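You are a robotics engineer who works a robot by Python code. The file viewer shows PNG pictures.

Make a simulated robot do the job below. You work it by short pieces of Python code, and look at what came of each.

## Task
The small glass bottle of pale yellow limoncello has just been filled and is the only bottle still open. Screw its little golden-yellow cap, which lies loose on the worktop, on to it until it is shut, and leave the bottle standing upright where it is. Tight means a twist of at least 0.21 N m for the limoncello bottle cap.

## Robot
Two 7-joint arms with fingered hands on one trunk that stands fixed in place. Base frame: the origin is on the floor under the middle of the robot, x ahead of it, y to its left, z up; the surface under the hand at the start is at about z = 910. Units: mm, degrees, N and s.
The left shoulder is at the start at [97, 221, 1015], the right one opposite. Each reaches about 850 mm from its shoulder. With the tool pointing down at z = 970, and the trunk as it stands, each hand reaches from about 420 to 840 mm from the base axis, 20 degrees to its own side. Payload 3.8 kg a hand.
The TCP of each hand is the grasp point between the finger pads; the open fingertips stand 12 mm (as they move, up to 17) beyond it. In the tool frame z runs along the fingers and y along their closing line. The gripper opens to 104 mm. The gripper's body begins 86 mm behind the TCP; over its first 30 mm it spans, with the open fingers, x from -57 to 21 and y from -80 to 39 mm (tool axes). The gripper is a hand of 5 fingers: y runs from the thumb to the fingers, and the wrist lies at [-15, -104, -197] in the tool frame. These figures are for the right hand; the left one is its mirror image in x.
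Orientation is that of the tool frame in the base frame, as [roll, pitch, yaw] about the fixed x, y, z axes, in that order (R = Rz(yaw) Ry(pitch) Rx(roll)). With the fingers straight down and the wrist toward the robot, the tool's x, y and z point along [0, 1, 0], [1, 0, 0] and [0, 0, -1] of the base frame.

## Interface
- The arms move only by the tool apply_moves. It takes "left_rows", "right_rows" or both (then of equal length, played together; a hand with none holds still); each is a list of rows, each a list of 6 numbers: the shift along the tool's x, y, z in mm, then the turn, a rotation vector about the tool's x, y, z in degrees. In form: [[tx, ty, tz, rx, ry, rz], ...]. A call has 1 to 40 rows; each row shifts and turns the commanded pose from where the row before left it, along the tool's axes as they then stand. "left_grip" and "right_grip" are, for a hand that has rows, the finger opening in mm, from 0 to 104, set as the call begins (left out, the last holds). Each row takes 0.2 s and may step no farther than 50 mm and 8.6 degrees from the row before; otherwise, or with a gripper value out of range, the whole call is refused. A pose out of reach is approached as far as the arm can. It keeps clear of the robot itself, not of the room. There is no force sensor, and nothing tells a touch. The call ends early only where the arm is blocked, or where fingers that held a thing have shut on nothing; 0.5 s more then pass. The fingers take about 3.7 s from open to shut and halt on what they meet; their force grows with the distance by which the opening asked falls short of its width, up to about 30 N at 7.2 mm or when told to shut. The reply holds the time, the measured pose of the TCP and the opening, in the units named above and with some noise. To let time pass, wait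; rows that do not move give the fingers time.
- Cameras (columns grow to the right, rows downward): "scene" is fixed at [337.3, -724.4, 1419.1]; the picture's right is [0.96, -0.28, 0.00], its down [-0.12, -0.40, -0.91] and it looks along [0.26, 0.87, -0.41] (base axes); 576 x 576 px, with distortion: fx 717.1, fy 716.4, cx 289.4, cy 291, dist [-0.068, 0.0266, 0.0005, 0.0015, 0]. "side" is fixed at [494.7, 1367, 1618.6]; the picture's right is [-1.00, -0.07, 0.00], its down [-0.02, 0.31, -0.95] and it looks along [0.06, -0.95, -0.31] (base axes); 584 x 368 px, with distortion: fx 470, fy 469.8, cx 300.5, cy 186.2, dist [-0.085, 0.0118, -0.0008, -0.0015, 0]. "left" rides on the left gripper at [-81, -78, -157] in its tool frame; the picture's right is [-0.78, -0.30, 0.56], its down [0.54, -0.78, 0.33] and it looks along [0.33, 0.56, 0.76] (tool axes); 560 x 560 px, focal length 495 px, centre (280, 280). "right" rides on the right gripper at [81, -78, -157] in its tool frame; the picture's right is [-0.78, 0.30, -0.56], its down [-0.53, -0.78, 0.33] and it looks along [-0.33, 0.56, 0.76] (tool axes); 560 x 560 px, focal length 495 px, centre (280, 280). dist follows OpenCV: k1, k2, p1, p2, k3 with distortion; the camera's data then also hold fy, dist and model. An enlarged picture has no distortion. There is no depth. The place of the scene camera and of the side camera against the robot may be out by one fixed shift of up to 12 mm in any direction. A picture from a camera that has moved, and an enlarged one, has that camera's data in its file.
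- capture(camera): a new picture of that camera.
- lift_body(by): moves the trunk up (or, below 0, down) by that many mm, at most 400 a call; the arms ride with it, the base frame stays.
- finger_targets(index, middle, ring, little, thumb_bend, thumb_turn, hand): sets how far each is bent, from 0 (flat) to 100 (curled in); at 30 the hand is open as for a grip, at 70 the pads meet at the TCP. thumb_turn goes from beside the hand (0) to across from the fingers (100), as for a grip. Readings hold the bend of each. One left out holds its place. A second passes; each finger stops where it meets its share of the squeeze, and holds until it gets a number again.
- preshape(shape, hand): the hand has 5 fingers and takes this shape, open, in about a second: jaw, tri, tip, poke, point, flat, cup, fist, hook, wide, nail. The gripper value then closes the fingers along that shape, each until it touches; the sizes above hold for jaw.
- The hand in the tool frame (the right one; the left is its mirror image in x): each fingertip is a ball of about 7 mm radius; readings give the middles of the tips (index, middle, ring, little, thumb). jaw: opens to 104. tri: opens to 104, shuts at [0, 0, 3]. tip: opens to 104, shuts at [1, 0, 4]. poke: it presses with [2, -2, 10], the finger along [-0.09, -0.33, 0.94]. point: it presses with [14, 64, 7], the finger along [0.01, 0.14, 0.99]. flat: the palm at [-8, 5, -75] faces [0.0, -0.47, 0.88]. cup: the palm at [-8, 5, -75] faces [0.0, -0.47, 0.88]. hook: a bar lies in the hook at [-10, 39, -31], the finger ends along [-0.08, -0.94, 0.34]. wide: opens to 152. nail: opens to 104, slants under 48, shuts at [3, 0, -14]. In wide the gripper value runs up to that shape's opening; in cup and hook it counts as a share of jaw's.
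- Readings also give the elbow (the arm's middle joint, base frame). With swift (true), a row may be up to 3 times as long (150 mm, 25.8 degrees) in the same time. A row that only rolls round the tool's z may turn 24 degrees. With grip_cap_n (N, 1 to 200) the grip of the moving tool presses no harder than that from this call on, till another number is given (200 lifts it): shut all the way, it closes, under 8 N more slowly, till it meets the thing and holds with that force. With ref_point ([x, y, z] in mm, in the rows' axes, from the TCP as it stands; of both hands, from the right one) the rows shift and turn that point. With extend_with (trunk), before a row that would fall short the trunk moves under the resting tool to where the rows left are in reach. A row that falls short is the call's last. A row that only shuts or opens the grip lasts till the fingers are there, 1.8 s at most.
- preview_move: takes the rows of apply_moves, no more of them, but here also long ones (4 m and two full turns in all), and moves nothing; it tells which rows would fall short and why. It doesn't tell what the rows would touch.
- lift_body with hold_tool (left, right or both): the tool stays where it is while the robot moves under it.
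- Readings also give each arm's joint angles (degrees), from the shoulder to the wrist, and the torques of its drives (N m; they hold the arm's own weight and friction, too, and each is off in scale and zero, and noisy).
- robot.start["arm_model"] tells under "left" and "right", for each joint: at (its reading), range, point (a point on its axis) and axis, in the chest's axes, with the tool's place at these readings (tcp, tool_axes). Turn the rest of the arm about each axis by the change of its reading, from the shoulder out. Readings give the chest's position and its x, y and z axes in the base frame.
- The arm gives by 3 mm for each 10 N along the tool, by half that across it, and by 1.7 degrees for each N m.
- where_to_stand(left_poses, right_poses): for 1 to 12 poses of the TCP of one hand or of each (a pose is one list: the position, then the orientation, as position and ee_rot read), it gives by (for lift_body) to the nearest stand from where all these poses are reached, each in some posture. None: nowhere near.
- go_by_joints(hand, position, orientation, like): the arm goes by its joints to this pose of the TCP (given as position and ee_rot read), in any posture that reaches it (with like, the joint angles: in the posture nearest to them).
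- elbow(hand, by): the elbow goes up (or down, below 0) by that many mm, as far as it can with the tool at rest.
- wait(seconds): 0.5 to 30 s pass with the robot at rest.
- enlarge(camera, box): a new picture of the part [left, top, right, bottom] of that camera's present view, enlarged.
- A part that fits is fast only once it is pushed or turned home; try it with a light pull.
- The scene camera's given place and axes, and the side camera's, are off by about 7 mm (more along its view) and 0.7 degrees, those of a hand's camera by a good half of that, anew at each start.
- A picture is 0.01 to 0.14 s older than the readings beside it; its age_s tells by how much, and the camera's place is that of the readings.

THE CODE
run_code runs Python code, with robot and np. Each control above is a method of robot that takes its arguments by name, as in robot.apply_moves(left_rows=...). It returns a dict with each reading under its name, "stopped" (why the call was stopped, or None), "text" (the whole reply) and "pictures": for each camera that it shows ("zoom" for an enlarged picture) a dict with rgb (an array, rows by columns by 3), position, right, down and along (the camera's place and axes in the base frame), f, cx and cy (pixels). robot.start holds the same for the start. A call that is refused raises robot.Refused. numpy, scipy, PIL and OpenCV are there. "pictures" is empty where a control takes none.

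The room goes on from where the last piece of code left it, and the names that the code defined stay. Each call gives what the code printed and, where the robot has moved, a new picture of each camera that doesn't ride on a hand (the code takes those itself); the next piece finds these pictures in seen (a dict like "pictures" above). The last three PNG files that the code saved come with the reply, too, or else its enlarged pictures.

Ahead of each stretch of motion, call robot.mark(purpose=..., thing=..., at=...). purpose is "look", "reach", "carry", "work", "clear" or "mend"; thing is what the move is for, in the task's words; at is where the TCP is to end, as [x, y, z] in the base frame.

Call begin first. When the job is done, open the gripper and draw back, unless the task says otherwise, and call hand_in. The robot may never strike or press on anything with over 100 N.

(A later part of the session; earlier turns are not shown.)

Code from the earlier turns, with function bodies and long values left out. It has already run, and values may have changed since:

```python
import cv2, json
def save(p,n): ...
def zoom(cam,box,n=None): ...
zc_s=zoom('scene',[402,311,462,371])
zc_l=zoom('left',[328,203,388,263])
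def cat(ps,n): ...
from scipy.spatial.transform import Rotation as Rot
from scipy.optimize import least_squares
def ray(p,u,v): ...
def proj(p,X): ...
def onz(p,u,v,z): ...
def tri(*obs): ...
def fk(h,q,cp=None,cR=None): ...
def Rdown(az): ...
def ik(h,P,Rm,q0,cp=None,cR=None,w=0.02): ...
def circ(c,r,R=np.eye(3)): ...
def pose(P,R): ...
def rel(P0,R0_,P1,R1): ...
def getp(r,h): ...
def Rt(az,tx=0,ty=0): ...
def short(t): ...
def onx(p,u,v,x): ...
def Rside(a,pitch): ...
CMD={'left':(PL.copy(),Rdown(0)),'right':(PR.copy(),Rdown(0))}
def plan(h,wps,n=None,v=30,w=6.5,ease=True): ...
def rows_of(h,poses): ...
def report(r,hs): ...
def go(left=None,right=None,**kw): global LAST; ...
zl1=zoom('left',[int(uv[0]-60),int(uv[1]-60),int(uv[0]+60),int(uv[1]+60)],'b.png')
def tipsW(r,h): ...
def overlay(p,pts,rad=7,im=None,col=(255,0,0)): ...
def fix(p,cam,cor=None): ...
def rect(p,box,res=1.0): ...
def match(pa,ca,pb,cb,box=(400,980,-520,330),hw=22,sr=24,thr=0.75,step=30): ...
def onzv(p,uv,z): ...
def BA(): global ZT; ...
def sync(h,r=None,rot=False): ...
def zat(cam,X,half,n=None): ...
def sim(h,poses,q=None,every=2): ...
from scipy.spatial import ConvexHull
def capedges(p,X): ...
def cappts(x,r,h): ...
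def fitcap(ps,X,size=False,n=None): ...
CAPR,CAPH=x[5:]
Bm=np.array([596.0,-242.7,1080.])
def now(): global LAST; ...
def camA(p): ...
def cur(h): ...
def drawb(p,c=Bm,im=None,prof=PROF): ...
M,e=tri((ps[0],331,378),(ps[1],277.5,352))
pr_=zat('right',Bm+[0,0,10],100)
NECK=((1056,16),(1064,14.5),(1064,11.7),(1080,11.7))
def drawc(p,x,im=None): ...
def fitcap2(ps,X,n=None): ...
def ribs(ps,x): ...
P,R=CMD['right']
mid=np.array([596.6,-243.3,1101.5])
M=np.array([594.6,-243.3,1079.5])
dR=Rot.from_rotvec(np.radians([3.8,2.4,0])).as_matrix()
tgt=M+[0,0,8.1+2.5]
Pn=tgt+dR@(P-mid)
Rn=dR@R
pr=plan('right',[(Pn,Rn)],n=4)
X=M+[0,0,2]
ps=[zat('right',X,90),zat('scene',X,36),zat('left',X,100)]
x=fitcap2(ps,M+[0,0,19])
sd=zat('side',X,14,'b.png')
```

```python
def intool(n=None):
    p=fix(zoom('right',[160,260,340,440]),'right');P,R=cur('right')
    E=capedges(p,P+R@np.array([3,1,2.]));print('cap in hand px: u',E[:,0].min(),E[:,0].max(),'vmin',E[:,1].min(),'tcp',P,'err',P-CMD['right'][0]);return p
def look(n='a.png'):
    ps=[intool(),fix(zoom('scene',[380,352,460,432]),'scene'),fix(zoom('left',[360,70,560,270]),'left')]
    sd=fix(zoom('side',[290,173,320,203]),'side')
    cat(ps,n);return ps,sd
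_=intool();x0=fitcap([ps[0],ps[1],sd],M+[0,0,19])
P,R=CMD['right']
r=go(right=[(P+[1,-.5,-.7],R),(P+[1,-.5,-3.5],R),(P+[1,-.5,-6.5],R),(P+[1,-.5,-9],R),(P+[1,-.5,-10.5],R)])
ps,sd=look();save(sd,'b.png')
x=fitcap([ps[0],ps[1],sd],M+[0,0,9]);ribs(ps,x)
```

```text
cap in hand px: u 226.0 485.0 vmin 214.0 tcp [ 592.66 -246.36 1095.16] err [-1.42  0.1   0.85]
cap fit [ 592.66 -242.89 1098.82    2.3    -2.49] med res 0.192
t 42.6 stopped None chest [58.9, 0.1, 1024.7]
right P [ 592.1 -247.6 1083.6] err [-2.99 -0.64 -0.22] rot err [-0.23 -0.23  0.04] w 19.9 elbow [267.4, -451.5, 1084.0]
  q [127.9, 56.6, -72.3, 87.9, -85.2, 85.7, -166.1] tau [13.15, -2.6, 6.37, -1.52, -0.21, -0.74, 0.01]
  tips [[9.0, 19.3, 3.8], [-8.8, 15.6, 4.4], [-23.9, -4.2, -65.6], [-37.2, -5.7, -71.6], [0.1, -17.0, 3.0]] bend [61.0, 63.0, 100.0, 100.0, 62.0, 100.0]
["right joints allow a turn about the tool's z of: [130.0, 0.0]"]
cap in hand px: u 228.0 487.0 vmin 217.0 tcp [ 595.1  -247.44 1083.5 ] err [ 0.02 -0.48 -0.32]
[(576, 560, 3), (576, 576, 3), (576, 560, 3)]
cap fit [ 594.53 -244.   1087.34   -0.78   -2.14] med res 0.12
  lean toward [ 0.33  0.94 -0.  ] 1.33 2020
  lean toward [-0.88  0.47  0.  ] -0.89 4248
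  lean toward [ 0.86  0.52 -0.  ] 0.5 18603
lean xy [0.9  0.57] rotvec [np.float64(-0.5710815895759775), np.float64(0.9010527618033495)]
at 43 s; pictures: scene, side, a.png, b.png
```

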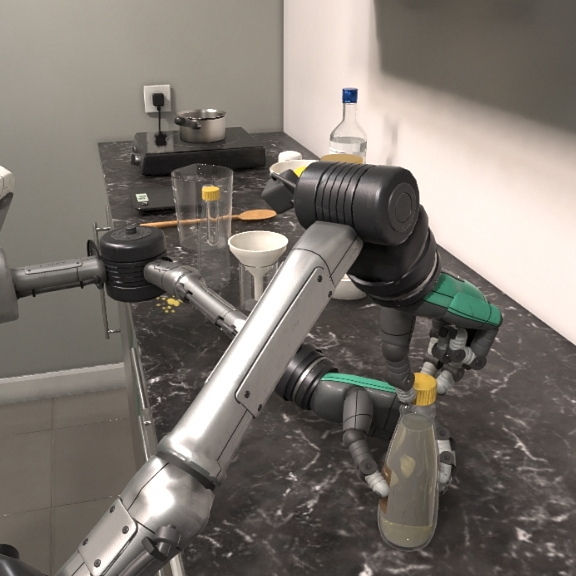

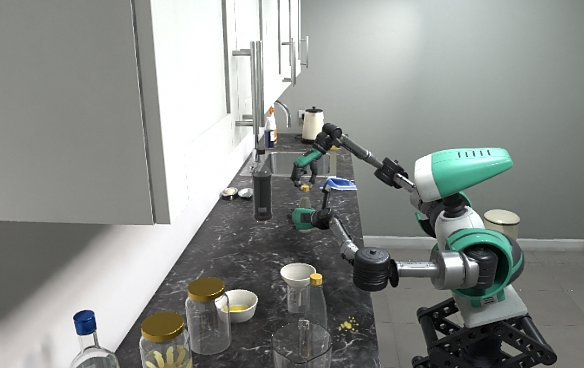

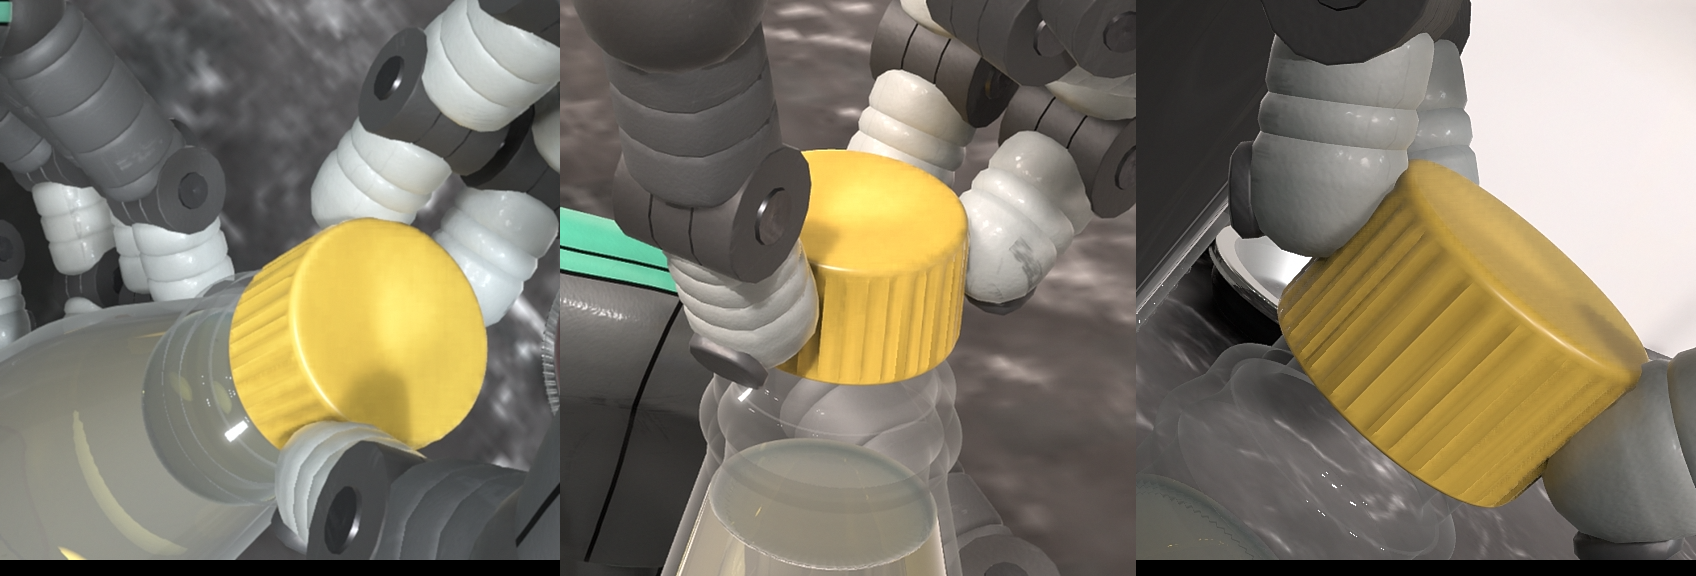

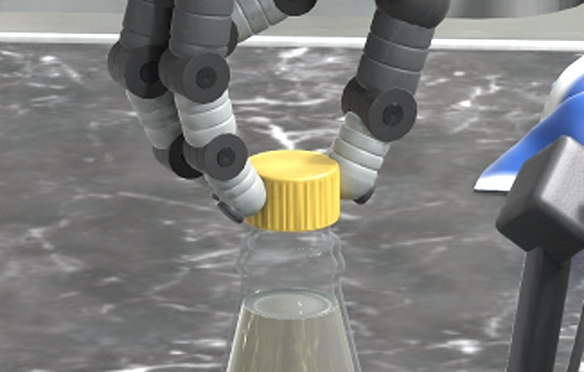

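```python
def capL(p):
    # cap's lowest point along the bottle's axis in the left camera (px)
    E=capedges(p,M+[0,0,-4]);ax=proj(p,M)-proj(p,M-[0,0,10]);s=np.linalg.norm(ax)/10;ax/=np.linalg.norm(ax)
    return round(float(np.sort((E-proj(p,M))@ax)[:10].mean()/s),2)
print(capL(ps[2]))
P,R=CMD['right']
r=go(right=[(P+[0,0,-1.7],R),(P+[0,0,-3.3],R),(P+[0,0,-4.7],R)])
ps,sd=look();save(sd,'b.png')
x=fitcap([ps[0],ps[1],sd],M+[0,0,5]);ribs(ps,x);print(capL(ps[2]))
```

```text
-15.2
t 43.7 stopped None chest [58.5, 0.3, 1024.8]
right P [ 591.9 -247.7 1083.9] err [-3.19 -0.74  4.78] rot err [ 0.14 -0.08 -0.06] w 21.1 elbow [269.1, -449.3, 1085.2]
  q [127.6, 56.7, -72.2, 87.9, -85.0, 85.6, -166.0] tau [10.78, -2.94, 4.63, -0.9, 0.07, -0.14, -0.03]
  tips [[7.6, 19.0, 4.0], [-9.3, 15.7, 3.4], [-23.9, -4.2, -65.6], [-37.2, -5.7, -71.6], [0.1, -17.0, 3.0]] bend [61.0, 63.0, 100.0, 100.0, 62.0, 100.0]
["right joints allow a turn about the tool's z of: [130.0, 0.0]"]
cap in hand px: u 230.0 489.0 vmin 216.0 tcp [ 593.78 -246.99 1083.14] err [-1.3  -0.03  4.02]
[(576, 560, 3), (576, 576, 3), (576, 560, 3)]
cap fit [ 593.76 -243.61 1087.22    0.03   -2.12] med res 0.17
  lean toward [ 0.32  0.95 -0.  ] 1.05 2172
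  lean toward [-0.88  0.47  0.  ] -0.71 4065
  lean toward [ 0.86  0.51 -0.  ] 0.65 18741
lean xy [0.84 0.52] rotvec [np.float64(-0.516429282756223), np.float64(0.8396293400984862)]
-15.37
at 44 s; pictures: scene, side, a.png, b.png
```

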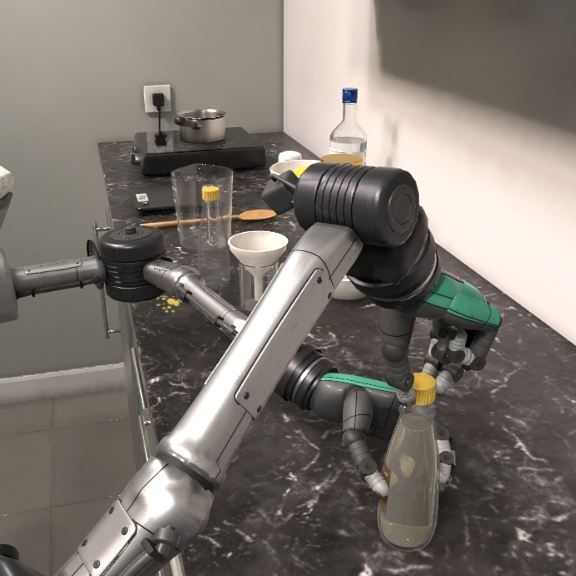

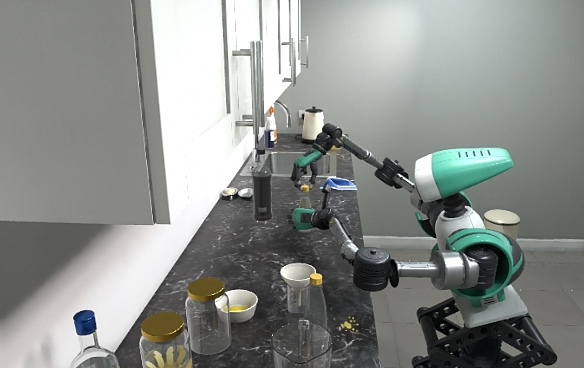

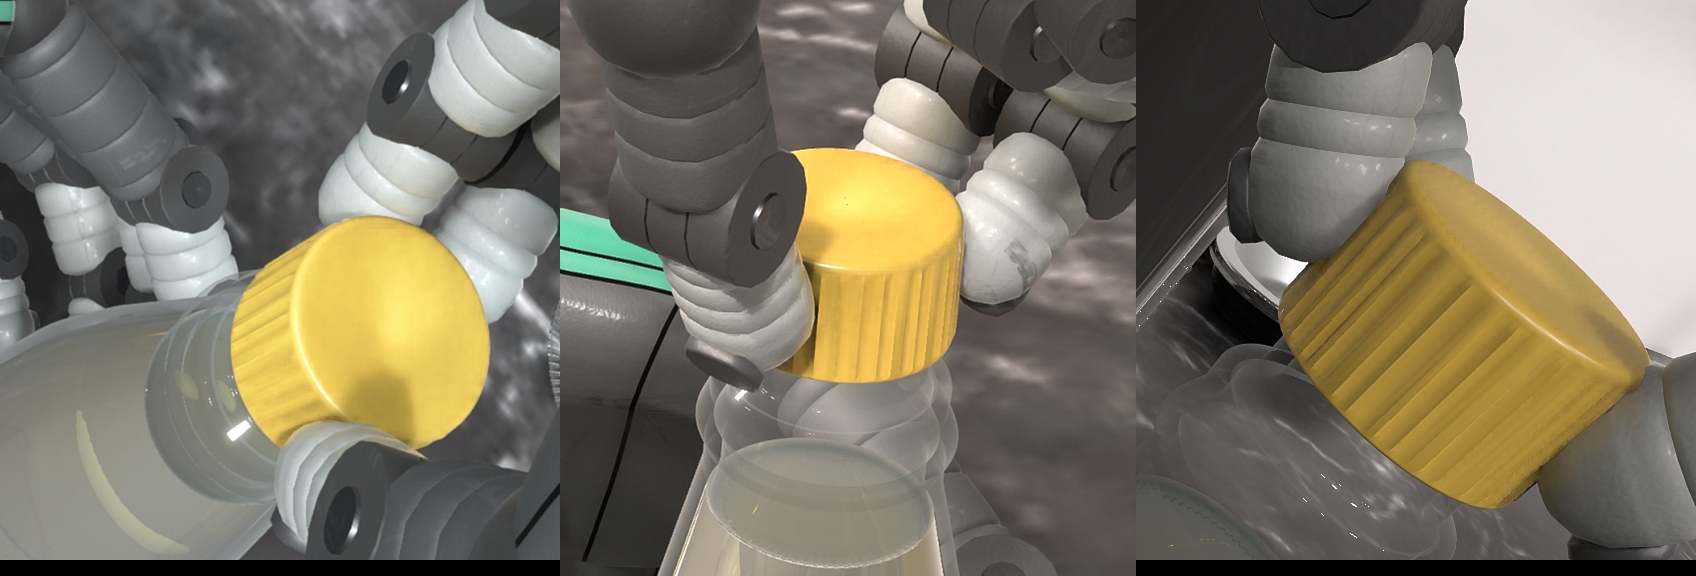

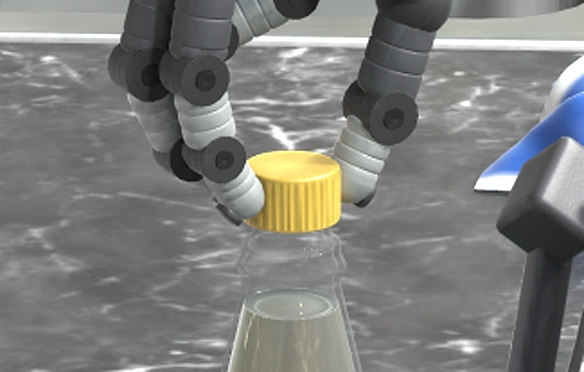

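```python
P,R=CMD['right']
AX=np.array([595.0,-243.6,0])
def turn(P,R,deg,n,dz0=0,pitch=3.0,ax=None):
    ax=AX if ax is None else ax;out=[]
    for k in range(1,n+1):
        a=deg*k/n;Q=Rot.from_rotvec([0,0,-np.radians(a)]).as_matrix()
        out.append((ax+Q@(P-ax)+[0,0,dz0*min(1,k/3)-pitch*a/360],Q@R))
    return out
for deg in (112,120,128,136):
    print(deg,robot.preview_move(right_rows=rows_of('right',turn(P,R,deg,deg//8,1.3)))['text'].split('\n')[0])
pr=turn(P,R,120,15,1.3);sim('right',pr,every=3)
if 'every row' in robot.preview_move(right_rows=rows_of('right',pr))['text']:
    robot.mark(purpose='work',thing='limoncello bottle cap',at=[float(v) for v in pr[-1][0]])
    r=go(right=pr)
    ps,sd=look();save(sd,'b.png')
    x=fitcap([ps[0],ps[1],sd],M+[0,0,5]);print(capL(ps[2]))
```

```text
112 every row is in reach
120 every row is in reach
128 every row is in reach
136 right hand would fall short: row 17 (row 17: joint 3, 6 at its end (1 is at the shoulder); short by 1.0 mm and 4.0 degrees; the last pose is in reach with the trunk moved by 50.0 mm; with extend_with the robot looks for a place from which the rows are in reach)
[ 595. -247. 1079.] [ 129.   57.  -74.   90.  -89.   86. -157.] 0.0 elb [ 265. -450. 1088.] wr [ 493. -299. 1272.]
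[ 593. -246. 1080.] [ 133.   54.  -79.   95. -101.   93. -130.] 0.0 elb [ 269. -441. 1103.] wr [ 479. -253. 1273.]
[ 592. -246. 1080.] [ 136.   48.  -84.   94. -107.  105. -107.] 0.0 elb [ 286. -419. 1121.] wr [ 486. -205. 1272.]
[ 592. -244. 1080.] [ 141.   40.  -92.   87. -106.  115.  -86.] 0.0 elb [ 300. -385. 1148.] wr [ 511. -164. 1272.]
[ 592. -243. 1080.] [ 154.   27. -117.   75.  -88.  115.  -67.] 0.0 elb [ 293. -330. 1203.] wr [ 550. -136. 1272.]
[ 592. -242. 1079.] [ 158.   16. -133.   64.  -73.  115.  -59.] 0.0 elb [ 294. -281. 1223.] wr [ 582. -128. 1272.]
t 47.1 stopped None chest [58.5, 0.2, 1025.0]
right P [ 589.8 -242.5 1080.3] err [-2.25 -0.5   0.88] rot err [-0.05 -0.2  -0.16] w 20.7 elbow [295.7, -285.2, 1221.5]
  q [158.4, 16.9, -131.5, 64.9, -73.5, 115.6, -58.3] tau [12.51, -0.94, 2.85, -4.29, -0.23, 0.32, -0.01]
  tips [[7.9, 17.7, 4.0], [-7.9, 17.3, 4.2], [-23.9, -4.2, -65.6], [-37.2, -5.7, -71.6], [0.7, -17.3, 2.2]] bend [61.0, 63.0, 100.0, 100.0, 62.0, 100.0]
["right joints allow a turn about the tool's z of: [10.0, -120.0]"]
cap in hand px: u 226.0 484.0 vmin 216.0 tcp [ 592.13 -244.14 1081.89] err [ 0.09 -2.15  2.48]
[(576, 560, 3), (576, 576, 3), (576, 560, 3)]
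cap fit [ 594.67 -246.65 1084.07   -0.75    1.15] med res 0.18
-16.82
at 47 s; pictures: scene, side, a.png, b.png
```

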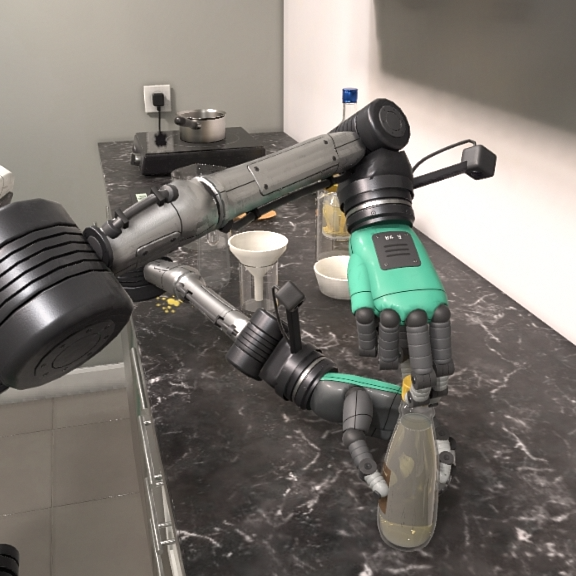

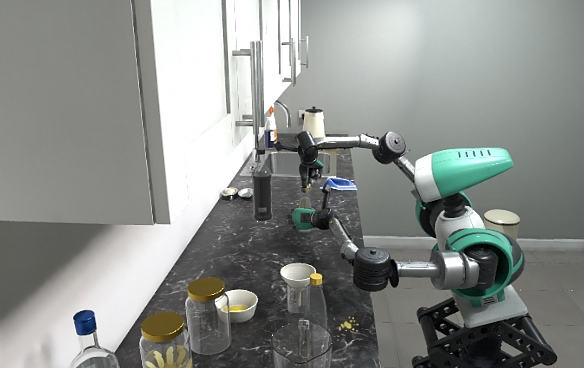

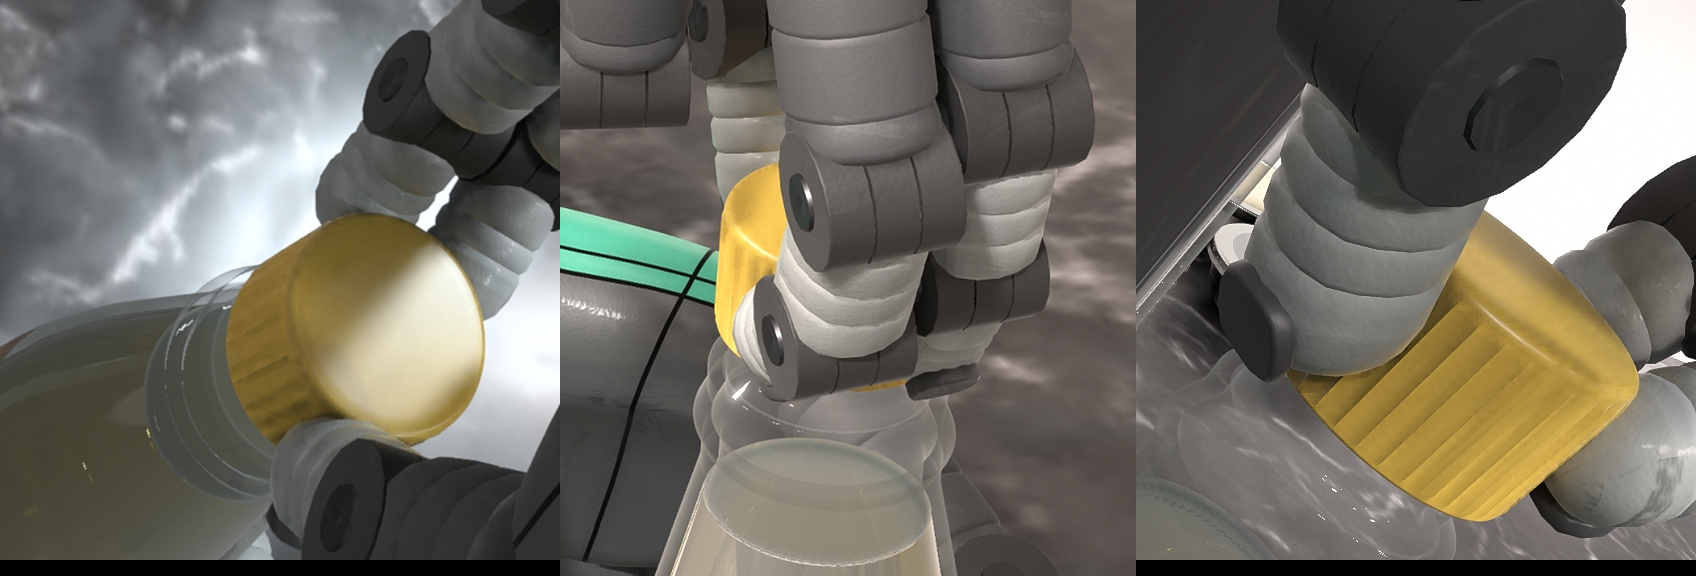

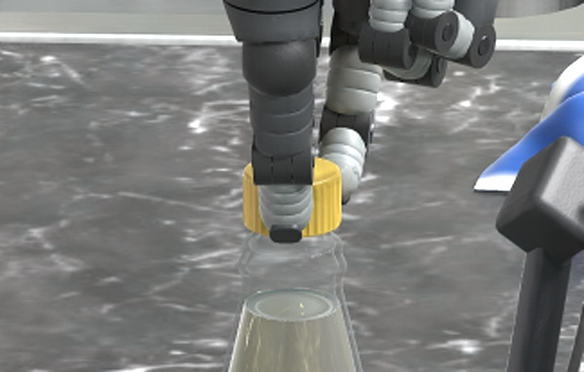

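```python
AX=np.array([594.5,-243.8,0]);OFF=np.array([1.2,1.0,0])
def gp(az,z): return (AX+[0,0,z]-Rdown(az)@OFF,Rdown(az))
def regrip(az_from,z,az_to=22):
    P,R=CMD['right']
    robot.mark(purpose='work',thing='limoncello bottle cap',at=[float(v) for v in gp(az_to,z)[0]])
    P1=np.r_[P[:2],z]
    r=go(right=[(P1,R)]*3,right_grip=43)
    if r['stopped'] or r['right_gripper_width']<36: print('not open');return None
    c=AX+[0,0,z];n=int(np.ceil((az_to-az_from-12)/14))
    pr=[(c,Rdown(a)) for a in np.linspace(az_from+6,az_to-6,n+1)]+[gp(az_to,z)]
    return go(right=pr)
_rel=rel
def rel(P0,R0_,P1,R1): return [0.0 if abs(v)<1e-6 else v for v in _rel(P0,R0_,P1,R1)]
r=regrip(-98,1081.8)
ps,sd=look();save(sd,'b.png')
x=fitcap([ps[0],ps[1],sd],M+[0,0,5]);print(capL(ps[2]));ribs(ps,x)
```

```text
t 48.1 stopped None chest [58.8, 0.1, 1025.0]
right P [ 590.4 -242.7 1080.6] err [-1.65 -0.7  -1.2 ] rot err [-0.04 -0.1  -0.06] w 37.5 elbow [293.5, -282.9, 1221.6]
  q [158.3, 16.8, -131.4, 64.7, -73.6, 115.7, -58.5] tau [14.29, -0.53, 3.3, -5.14, -0.73, 0.35, 0.02]
  tips [[7.8, 27.2, 4.1], [-7.7, 25.8, 4.6], [-24.4, -5.1, -64.1], [-36.4, -7.3, -69.9], [0.1, -26.3, 2.7]] bend [54.0, 56.0, 100.0, 100.0, 55.0, 100.0]
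["right joints allow a turn about the tool's z of: [10.0, -120.0]"]
t 50.7 stopped None chest [58.9, 0.1, 1024.6]
right P [ 592.5 -246.1 1081.2] err [-1.52 -0.81 -0.6 ] rot err [-0.17  0.15 -0.2 ] w 43.6 elbow [247.2, -445.3, 1129.6]
  q [145.5, 55.7, -95.8, 87.5, -77.2, 79.8, -167.4] tau [12.78, -4.44, 6.54, -2.37, -0.25, -0.58, 0.08]
  tips [[8.4, 28.9, 3.6], [-9.7, 28.2, 3.5], [-25.2, -6.7, -55.2], [-36.4, -8.6, -62.0], [-0.5, -28.8, 3.4]] bend [53.0, 54.0, 95.0, 96.0, 52.0, 100.0]
["right joints allow a turn about the tool's z of: [120.0, 0.0]"]
cap in hand px: u 238.0 495.0 vmin 217.0 tcp [ 594.86 -247.72 1082.06] err [ 0.84 -2.43  0.26]
[(576, 560, 3), (576, 576, 3), (576, 560, 3)]
cap fit [ 594.47 -244.88 1086.89   -0.87   -2.32] med res 0.168
-16.34
  lean toward [ 0.42  0.91 -0.  ] 0.97 2800
  lean toward [-0.88  0.48  0.  ] -0.89 6907
  lean toward [ 0.86  0.51 -0.  ] 0.9 20502
lean xy [1.07 0.37] rotvec [np.float64(-0.37004173857155137), np.float64(1.0717997180958785)]
at 51 s; pictures: scene, side, a.png, b.png
```

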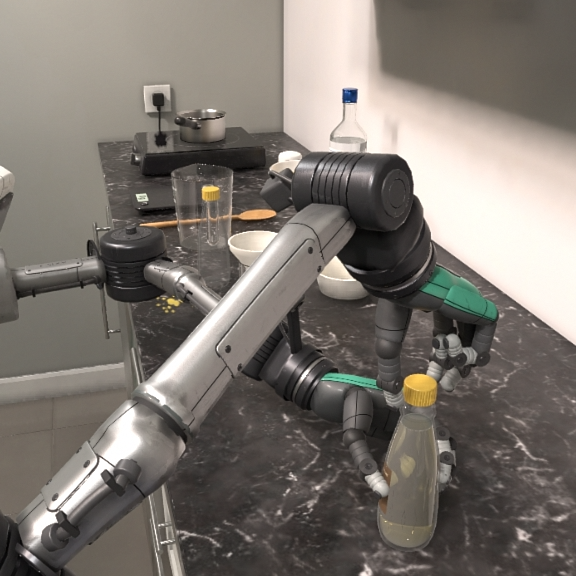

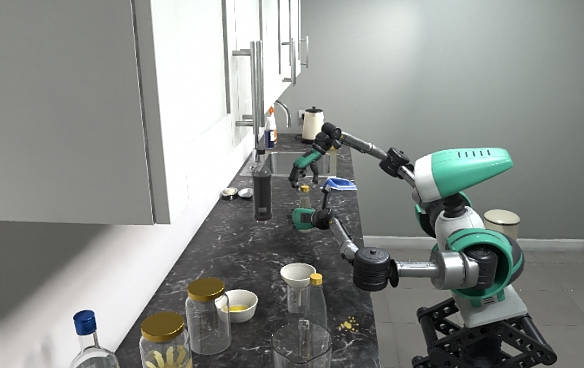

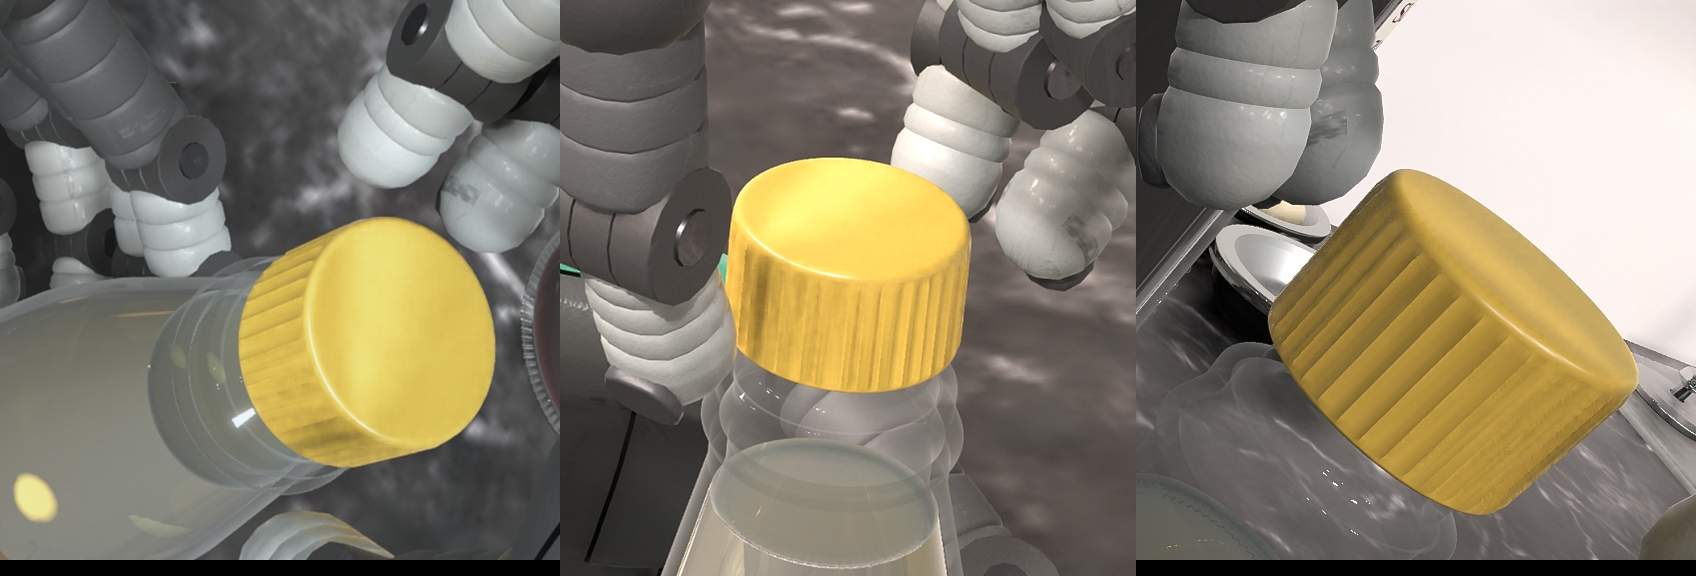

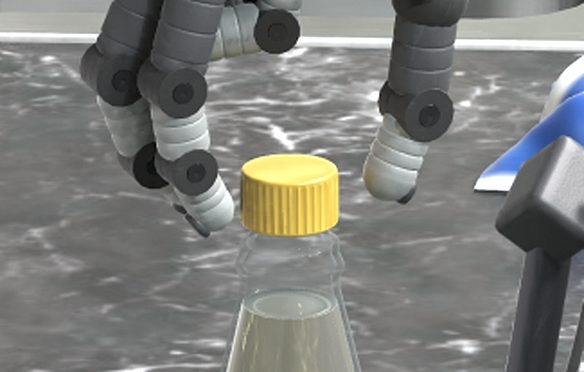

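```python
def label(): return fix(zoom('left',[220,380,380,540]),'left')
def capz(): return fix(zoom('right',[220,315,330,425]),'right')
def stroke(deg=120,n=15,press=1.0,cap=20):
    P,R=CMD['right']
    r=go(right=[(P,R)],right_grip=14,grip_cap_n=cap)
    a=capz();la=label();l0=fix(zoom('left',[360,70,560,270]),'left');print('capL gripped',capL(l0))
    r=go(right=turn(P,R,deg,n,-press))
    b=capz();lb=label()
    ps,sd=look();print('capL',capL(ps[2]))
    cat([a,b,l0],'b.png');cat([la,lb,sd],'c.png')
    return r
r=stroke()
```

```text
t 52.0 stopped None chest [58.9, -0.0, 1024.6]
right P [ 593.  -245.6 1082.1] err [-1.02 -0.31  0.3 ] rot err [-0.13  0.06 -0.3 ] w 22.8 elbow [247.2, -445.3, 1129.6]
  q [145.5, 55.7, -95.9, 87.6, -77.3, 79.8, -167.3] tau [13.02, -3.88, 7.12, -2.55, -0.16, -0.65, 0.03]
  tips [[8.6, 17.3, 3.6], [-8.3, 16.1, 3.7], [-23.7, -6.6, -59.7], [-36.3, -8.0, -66.0], [0.4, -18.0, 2.0]] bend [62.0, 63.0, 98.0, 99.0, 61.0, 100.0]
["right joints allow a turn about the tool's z of: [120.0, 0.0]"]
capL gripped -16.62
t 55.5 stopped None chest [58.8, 0.2, 1024.7]
right P [ 591.2 -242.9 1079. ] err [-2.25 -0.26 -0.8 ] rot err [ 0.07 -0.21 -0.3 ] w 22.6 elbow [295.6, -273.3, 1223.5]
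  q [158.5, 14.6, -135.5, 60.8, -68.4, 115.1, -62.5] tau [13.62, -1.11, 3.42, -4.9, -0.29, 0.75, -0.09]
  tips [[8.7, 18.6, 3.0], [-8.3, 16.1, 3.7], [-25.3, -4.8, -65.7], [-36.5, -5.0, -70.7], [1.0, -17.2, 1.8]] bend [62.0, 63.0, 100.0, 100.0, 61.0, 100.0]
["right joints allow a turn about the tool's z of: [0.0, -120.0]"]
cap in hand px: u 241.0 498.0 vmin 225.0 tcp [ 592.5  -245.47 1080.02] err [-0.95 -2.83  0.22]
[(576, 560, 3), (576, 576, 3), (576, 560, 3)]
capL -17.8
[(560, 560, 3), (560, 560, 3), (560, 560, 3)]
[(560, 560, 3), (560, 560, 3), (560, 584, 3)]
at 56 s; pictures: scene, side, a.png, b.png, c.png
```

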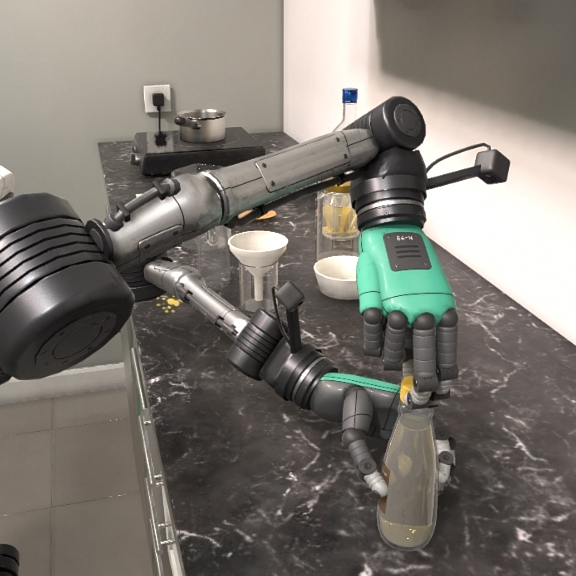

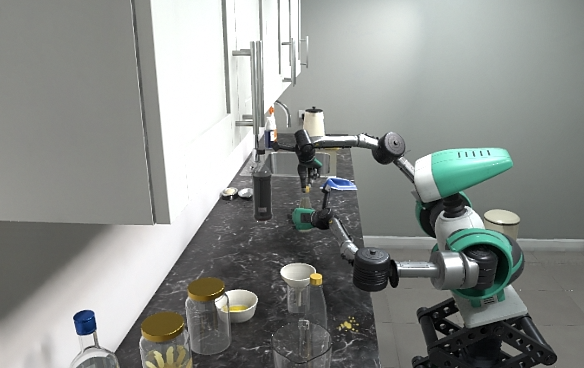

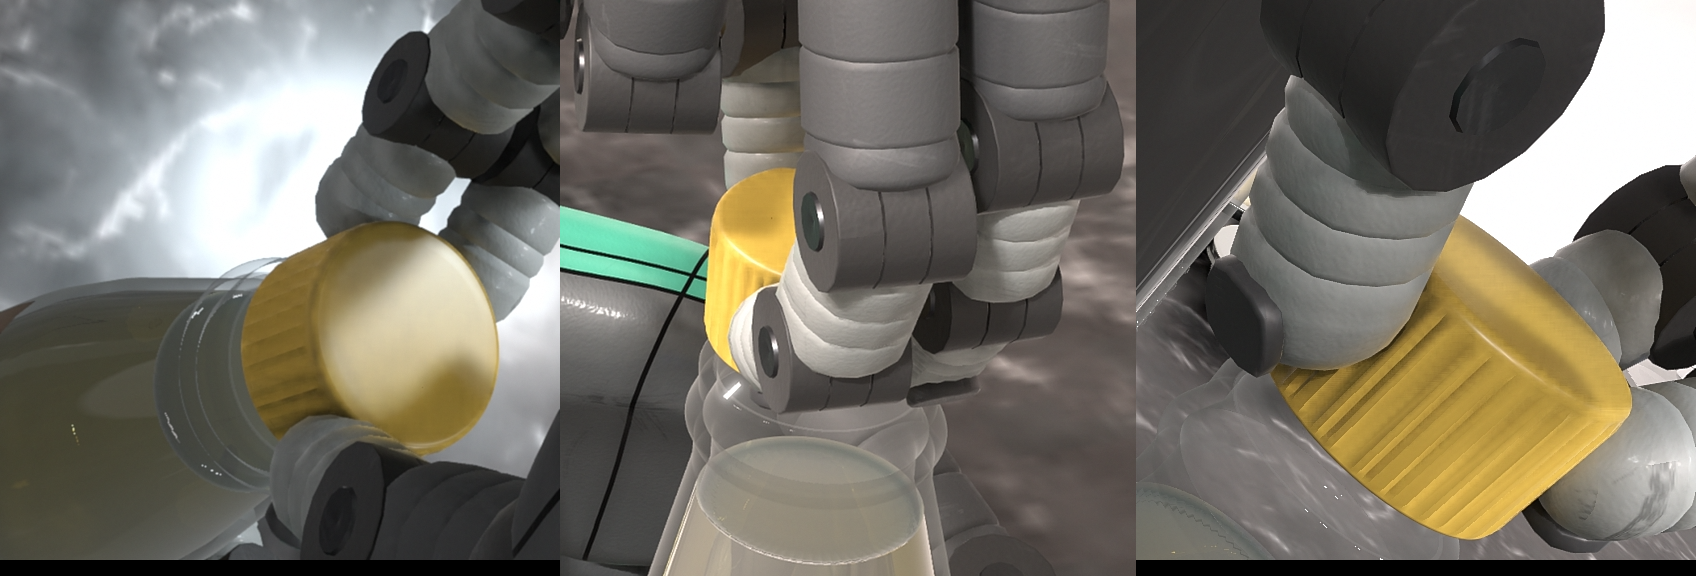

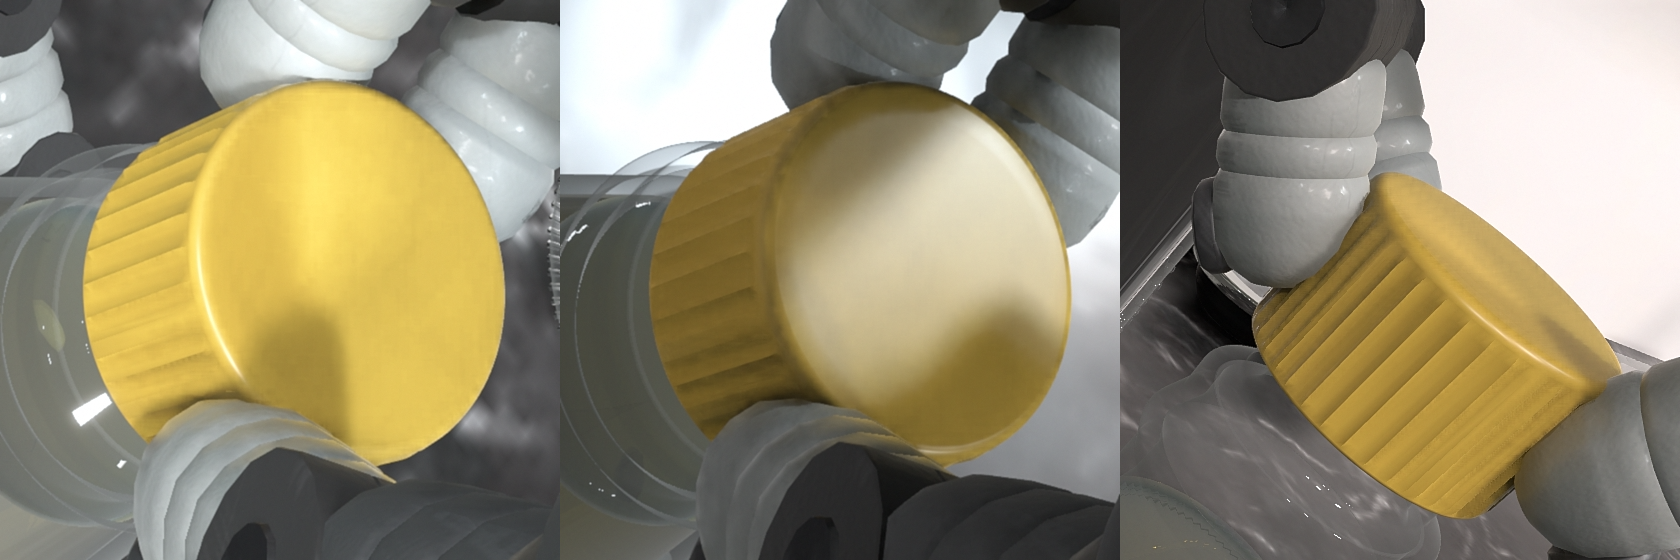

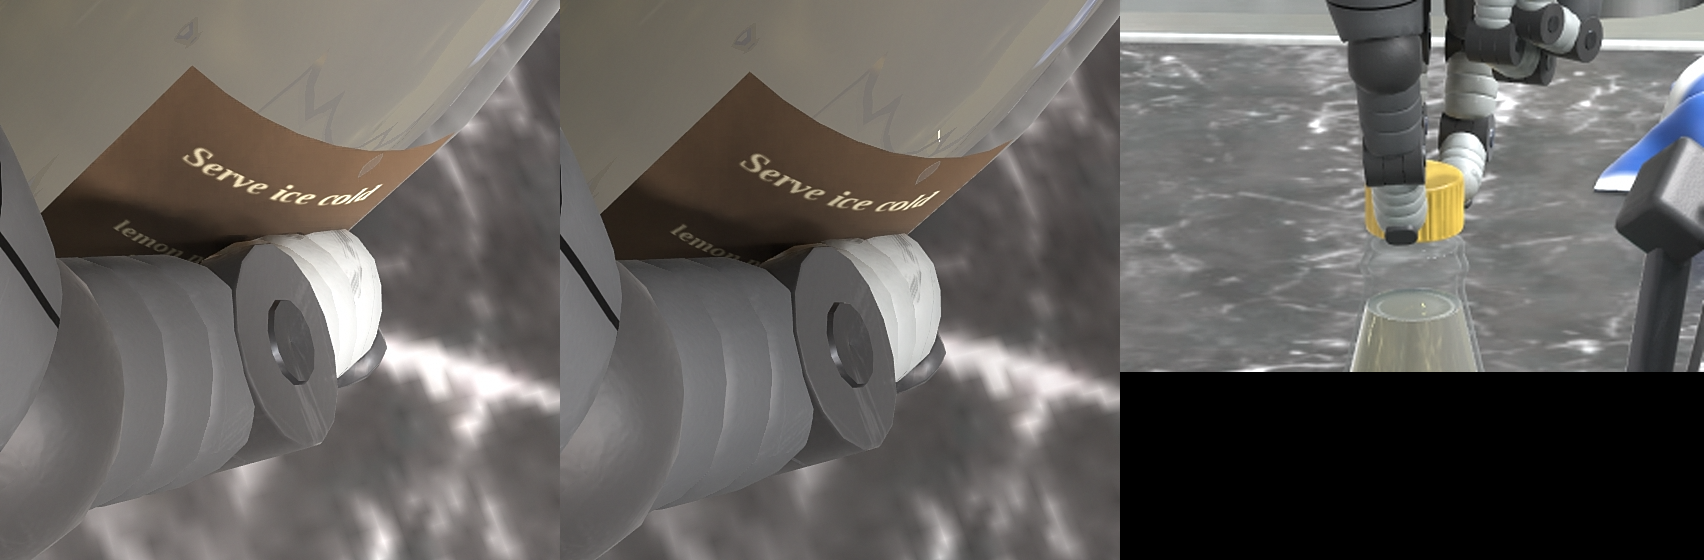

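```python
def gray(p): return cv2.cvtColor(np.asarray(p['rgb']).astype(np.uint8),cv2.COLOR_RGB2GRAY)
def lshift(a,b):
    t=gray(a)[135:215,175:330];m=cv2.matchTemplate(gray(b),t,cv2.TM_CCOEFF_NORMED);_,mx,_,(u,v)=cv2.minMaxLoc(m);return u-175,v-135,round(mx,2)
def stroke(deg=120,n=15,press=1.0,cap=20,seg=5):
    P,R=CMD['right']
    r=go(right=[(P,R)],right_grip=14,grip_cap_n=cap)
    A=[capz()];la=label();Ls=[fix(zoom('left',[360,70,560,270]),'left')];print('capL gripped',capL(Ls[0]))
    pr=turn(P,R,deg,n,-press)
    for k in range(0,n,seg):
        r=go(right=pr[k:k+seg]);lb=label();A.append(capz());Ls.append(fix(zoom('left',[360,70,560,270]),'left'))
        s=lshift(la,lb);print('>>',deg*(k+seg)/n,'label',s,'capL',capL(Ls[-1]),'left tau',r['left_joint torques'])
        if r['stopped'] or np.hypot(s[0],s[1])>22 or s[2]<0.6: break
    cat(A,'a.png');cat(Ls,'b.png');cat([la,lb,fix(zoom('side',[290,173,320,203]),'side')],'c.png')
    return r,A,Ls
AX=np.array([595.0,-243.8,0])
r=regrip(-98,1080.8)
print('free capL',capL(fix(zoom('left',[360,70,560,270]),'left')))
r,A3,L3=stroke()
```

```text
t 56.6 stopped None chest [58.9, 0.1, 1024.7]
right P [ 591.8 -242.5 1080. ] err [-1.65  0.14 -0.8 ] rot err [-0.01 -0.1  -0.  ] w 40.4 elbow [295.7, -274.4, 1221.2]
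  q [158.5, 14.5, -135.3, 60.5, -68.5, 115.2, -62.8] tau [14.85, 0.12, 2.96, -5.21, -0.63, 0.47, 0.05]
  tips [[8.5, 28.6, 4.0], [-9.3, 26.3, 3.2], [-25.4, -5.1, -62.2], [-37.6, -6.9, -67.6], [1.0, -27.0, 2.3]] bend [53.0, 55.0, 100.0, 100.0, 55.0, 100.0]
["right joints allow a turn about the tool's z of: [0.0, -120.0]"]
t 59.1 stopped None chest [58.8, 0.2, 1024.8]
right P [ 592.7 -244.2 1079.5] err [-1.82  1.09 -1.3 ] rot err [-0.  0.  0.] w 44.0 elbow [249.5, -446.5, 1127.3]
  q [144.9, 55.7, -95.3, 87.8, -77.5, 79.7, -167.4] tau [12.46, -4.26, 6.44, -2.36, -0.26, -0.61, 0.04]
  tips [[8.6, 28.2, 4.0], [-8.6, 28.2, 3.9], [-25.1, -7.3, -55.0], [-35.6, -8.5, -61.1], [0.1, -28.7, 2.2]] bend [54.0, 54.0, 95.0, 97.0, 52.0, 100.0]
["right joints allow a turn about the tool's z of: [120.0, 0.0]"]
free capL -17.38
t 60.4 stopped None chest [58.8, 0.1, 1024.8]
right P [ 592.7 -244.1 1079.1] err [-1.82  1.19 -1.7 ] rot err [-0.09 -0.04 -0.1 ] w 22.9 elbow [249.5, -446.5, 1127.3]
  q [144.9, 55.7, -95.4, 87.8, -77.6, 79.7, -167.2] tau [12.78, -3.67, 6.83, -2.73, -0.23, -0.64, 0.03]
  tips [[9.4, 16.6, 3.4], [-9.0, 16.9, 4.0], [-25.3, -7.5, -59.3], [-36.0, -6.5, -66.1], [-0.1, -19.4, 2.9]] bend [63.0, 62.0, 98.0, 99.0, 60.0, 100.0]
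["right joints allow a turn about the tool's z of: [120.0, 0.0]"]
capL gripped -17.1
t 61.9 stopped None chest [58.6, 0.2, 1025.2]
right P [ 592.1 -244.4 1079.1] err [-1.58  0.23 -0.37] rot err [-0.22 -0.35  0.1 ] w 20.7 elbow [256.0, -425.3, 1155.1]
  q [151.2, 49.7, -102.5, 93.2, -93.5, 90.2, -122.5] tau [11.9, -3.34, 5.8, -3.3, -0.55, 0.04, -0.05]
  tips [[7.8, 15.9, 4.0], [-10.2, 17.6, 4.0], [-24.5, -4.3, -65.7], [-37.0, -5.6, -69.8], [-0.4, -18.7, 1.8]] bend [63.0, 62.0, 100.0, 100.0, 61.0, 100.0]
["right joints allow a turn about the tool's z of: [80.0, -40.0]"]
>> 40.0 label (-3, -1, 0.98) capL -17.59 left tau [16.34, 2.65, 7.34, -2.31, -0.23, 0.42, 0.05]
t 63.4 stopped None chest [58.5, 0.2, 1025.0]
right P [ 590.1 -242.4 1077.7] err [-3.35  1.19 -1.43] rot err [-0.2  -0.24 -0.4 ] w 20.8 elbow [282.6, -372.1, 1185.7]
  q [152.3, 35.9, -108.5, 83.5, -94.4, 108.8, -87.0] tau [12.59, -2.67, 5.2, -3.33, -0.16, 0.54, -0.02]
  tips [[7.8, 15.9, 4.0], [-10.2, 17.6, 4.0], [-24.5, -4.3, -65.7], [-37.0, -5.6, -69.8], [-0.4, -18.7, 1.8]] bend [63.0, 63.0, 100.0, 100.0, 60.0, 100.0]
["right joints allow a turn about the tool's z of: [40.0, -80.0]"]
>> 80.0 label (-8, 8, 0.95) capL -19.83 left tau [15.55, 2.3, 7.21, -3.67, -0.43, 0.21, 0.17]
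t 64.8 stopped None chest [61.0, 1.6, 1024.3]
right P [ 593.4 -242.6 1078.8] err [-0.55  0.04  0.  ] rot err [-0.2   0.03 -0.  ] w 20.9 elbow [297.5, -273.2, 1220.3]
  q [158.0, 14.4, -134.9, 59.9, -69.1, 115.7, -63.0] tau [14.31, -0.2, 3.2, -4.4, 0.01, 0.79, 0.03]
  tips [[7.6, 14.3, 2.8], [-9.2, 17.8, 4.1], [-24.5, -4.3, -65.7], [-37.0, -5.6, -69.8], [-5.2, -18.1, 1.8]] bend [66.0, 62.0, 100.0, 100.0, 62.0, 100.0]
["right joints allow a turn about the tool's z of: [0.0, -120.0]"]
>> 120.0 label (-15, 14, 0.89) capL -20.12 left tau [15.55, 3.15, 7.0, -3.54, -0.34, 0.01, 0.17]
[(560, 560, 3), (560, 560, 3), (560, 560, 3), (560, 560, 3)]
[(560, 560, 3), (560, 560, 3), (560, 560, 3), (560, 560, 3)]
[(560, 560, 3), (560, 560, 3), (560, 584, 3)]
at 65 s; pictures: scene, side, c.png
```

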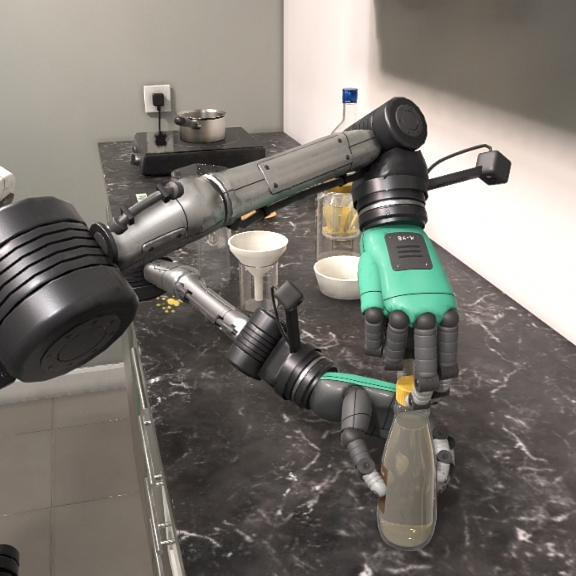

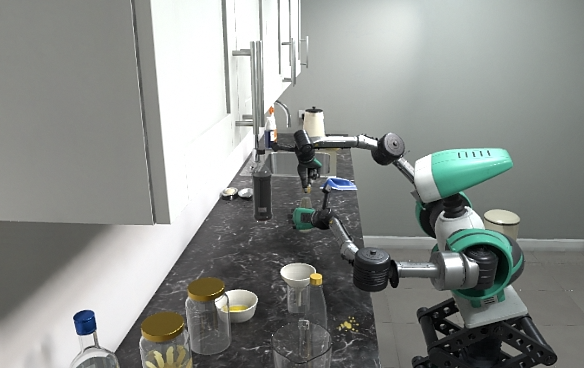

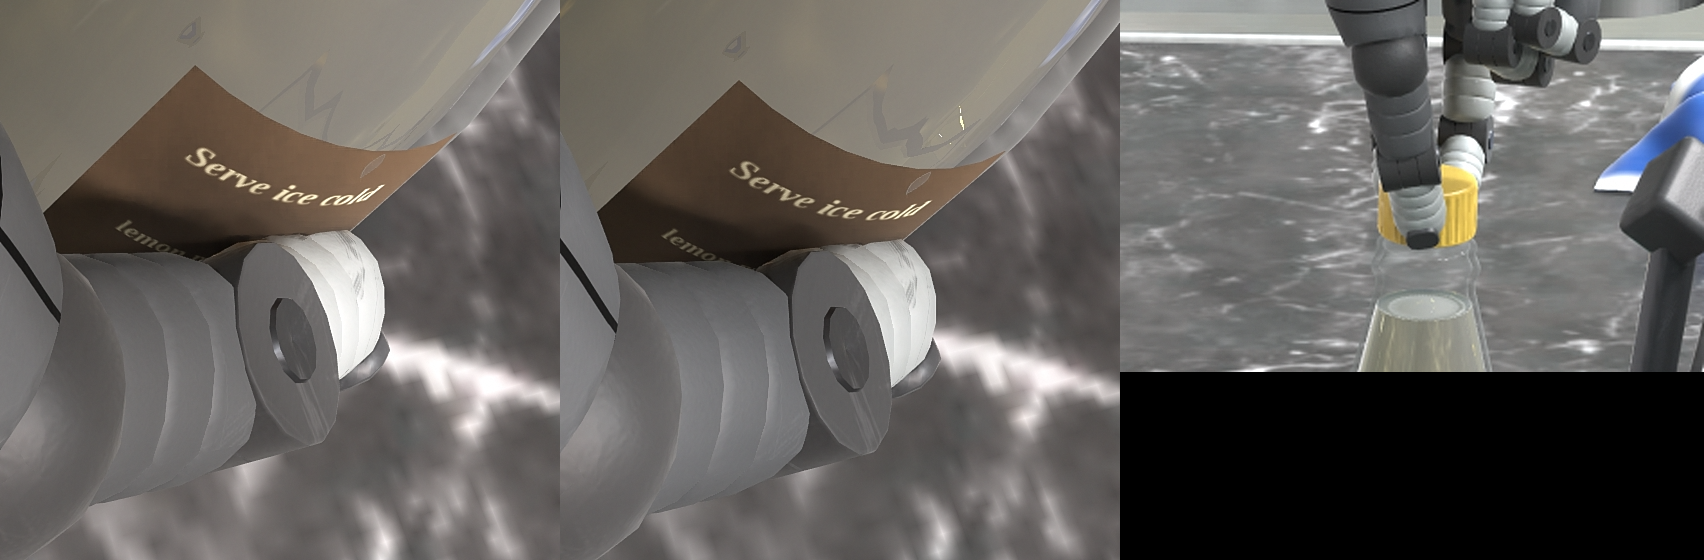

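```python
cat(A3[1:],'d.png');cat(L3[1:],'e.png')
ps,sd=look('f.png')
print(r['left_fingertips'],r['left_bend'],r['left_position'],r['left_ee_rot'])
```

```text
[(560, 560, 3), (560, 560, 3), (560, 560, 3)]
[(560, 560, 3), (560, 560, 3), (560, 560, 3)]
cap in hand px: u 269.0 523.0 vmin 246.0 tcp [ 593.9  -242.28 1079.35] err [-0.05  0.36  0.55]
[(576, 560, 3), (576, 576, 3), (576, 560, 3)]
[[-7.3, 26.8, 3.5], [12.0, 28.9, 4.1], [26.7, 28.9, -0.5], [43.0, 24.7, -11.9], [-0.3, -31.9, 3.7]] [54.0, 53.0, 53.0, 59.0, 55.0, 100.0] [593.3, -245.7, 977.6] [179.2, 68.1, 86.9]
at 65 s; pictures: d.png, e.png, f.png
```

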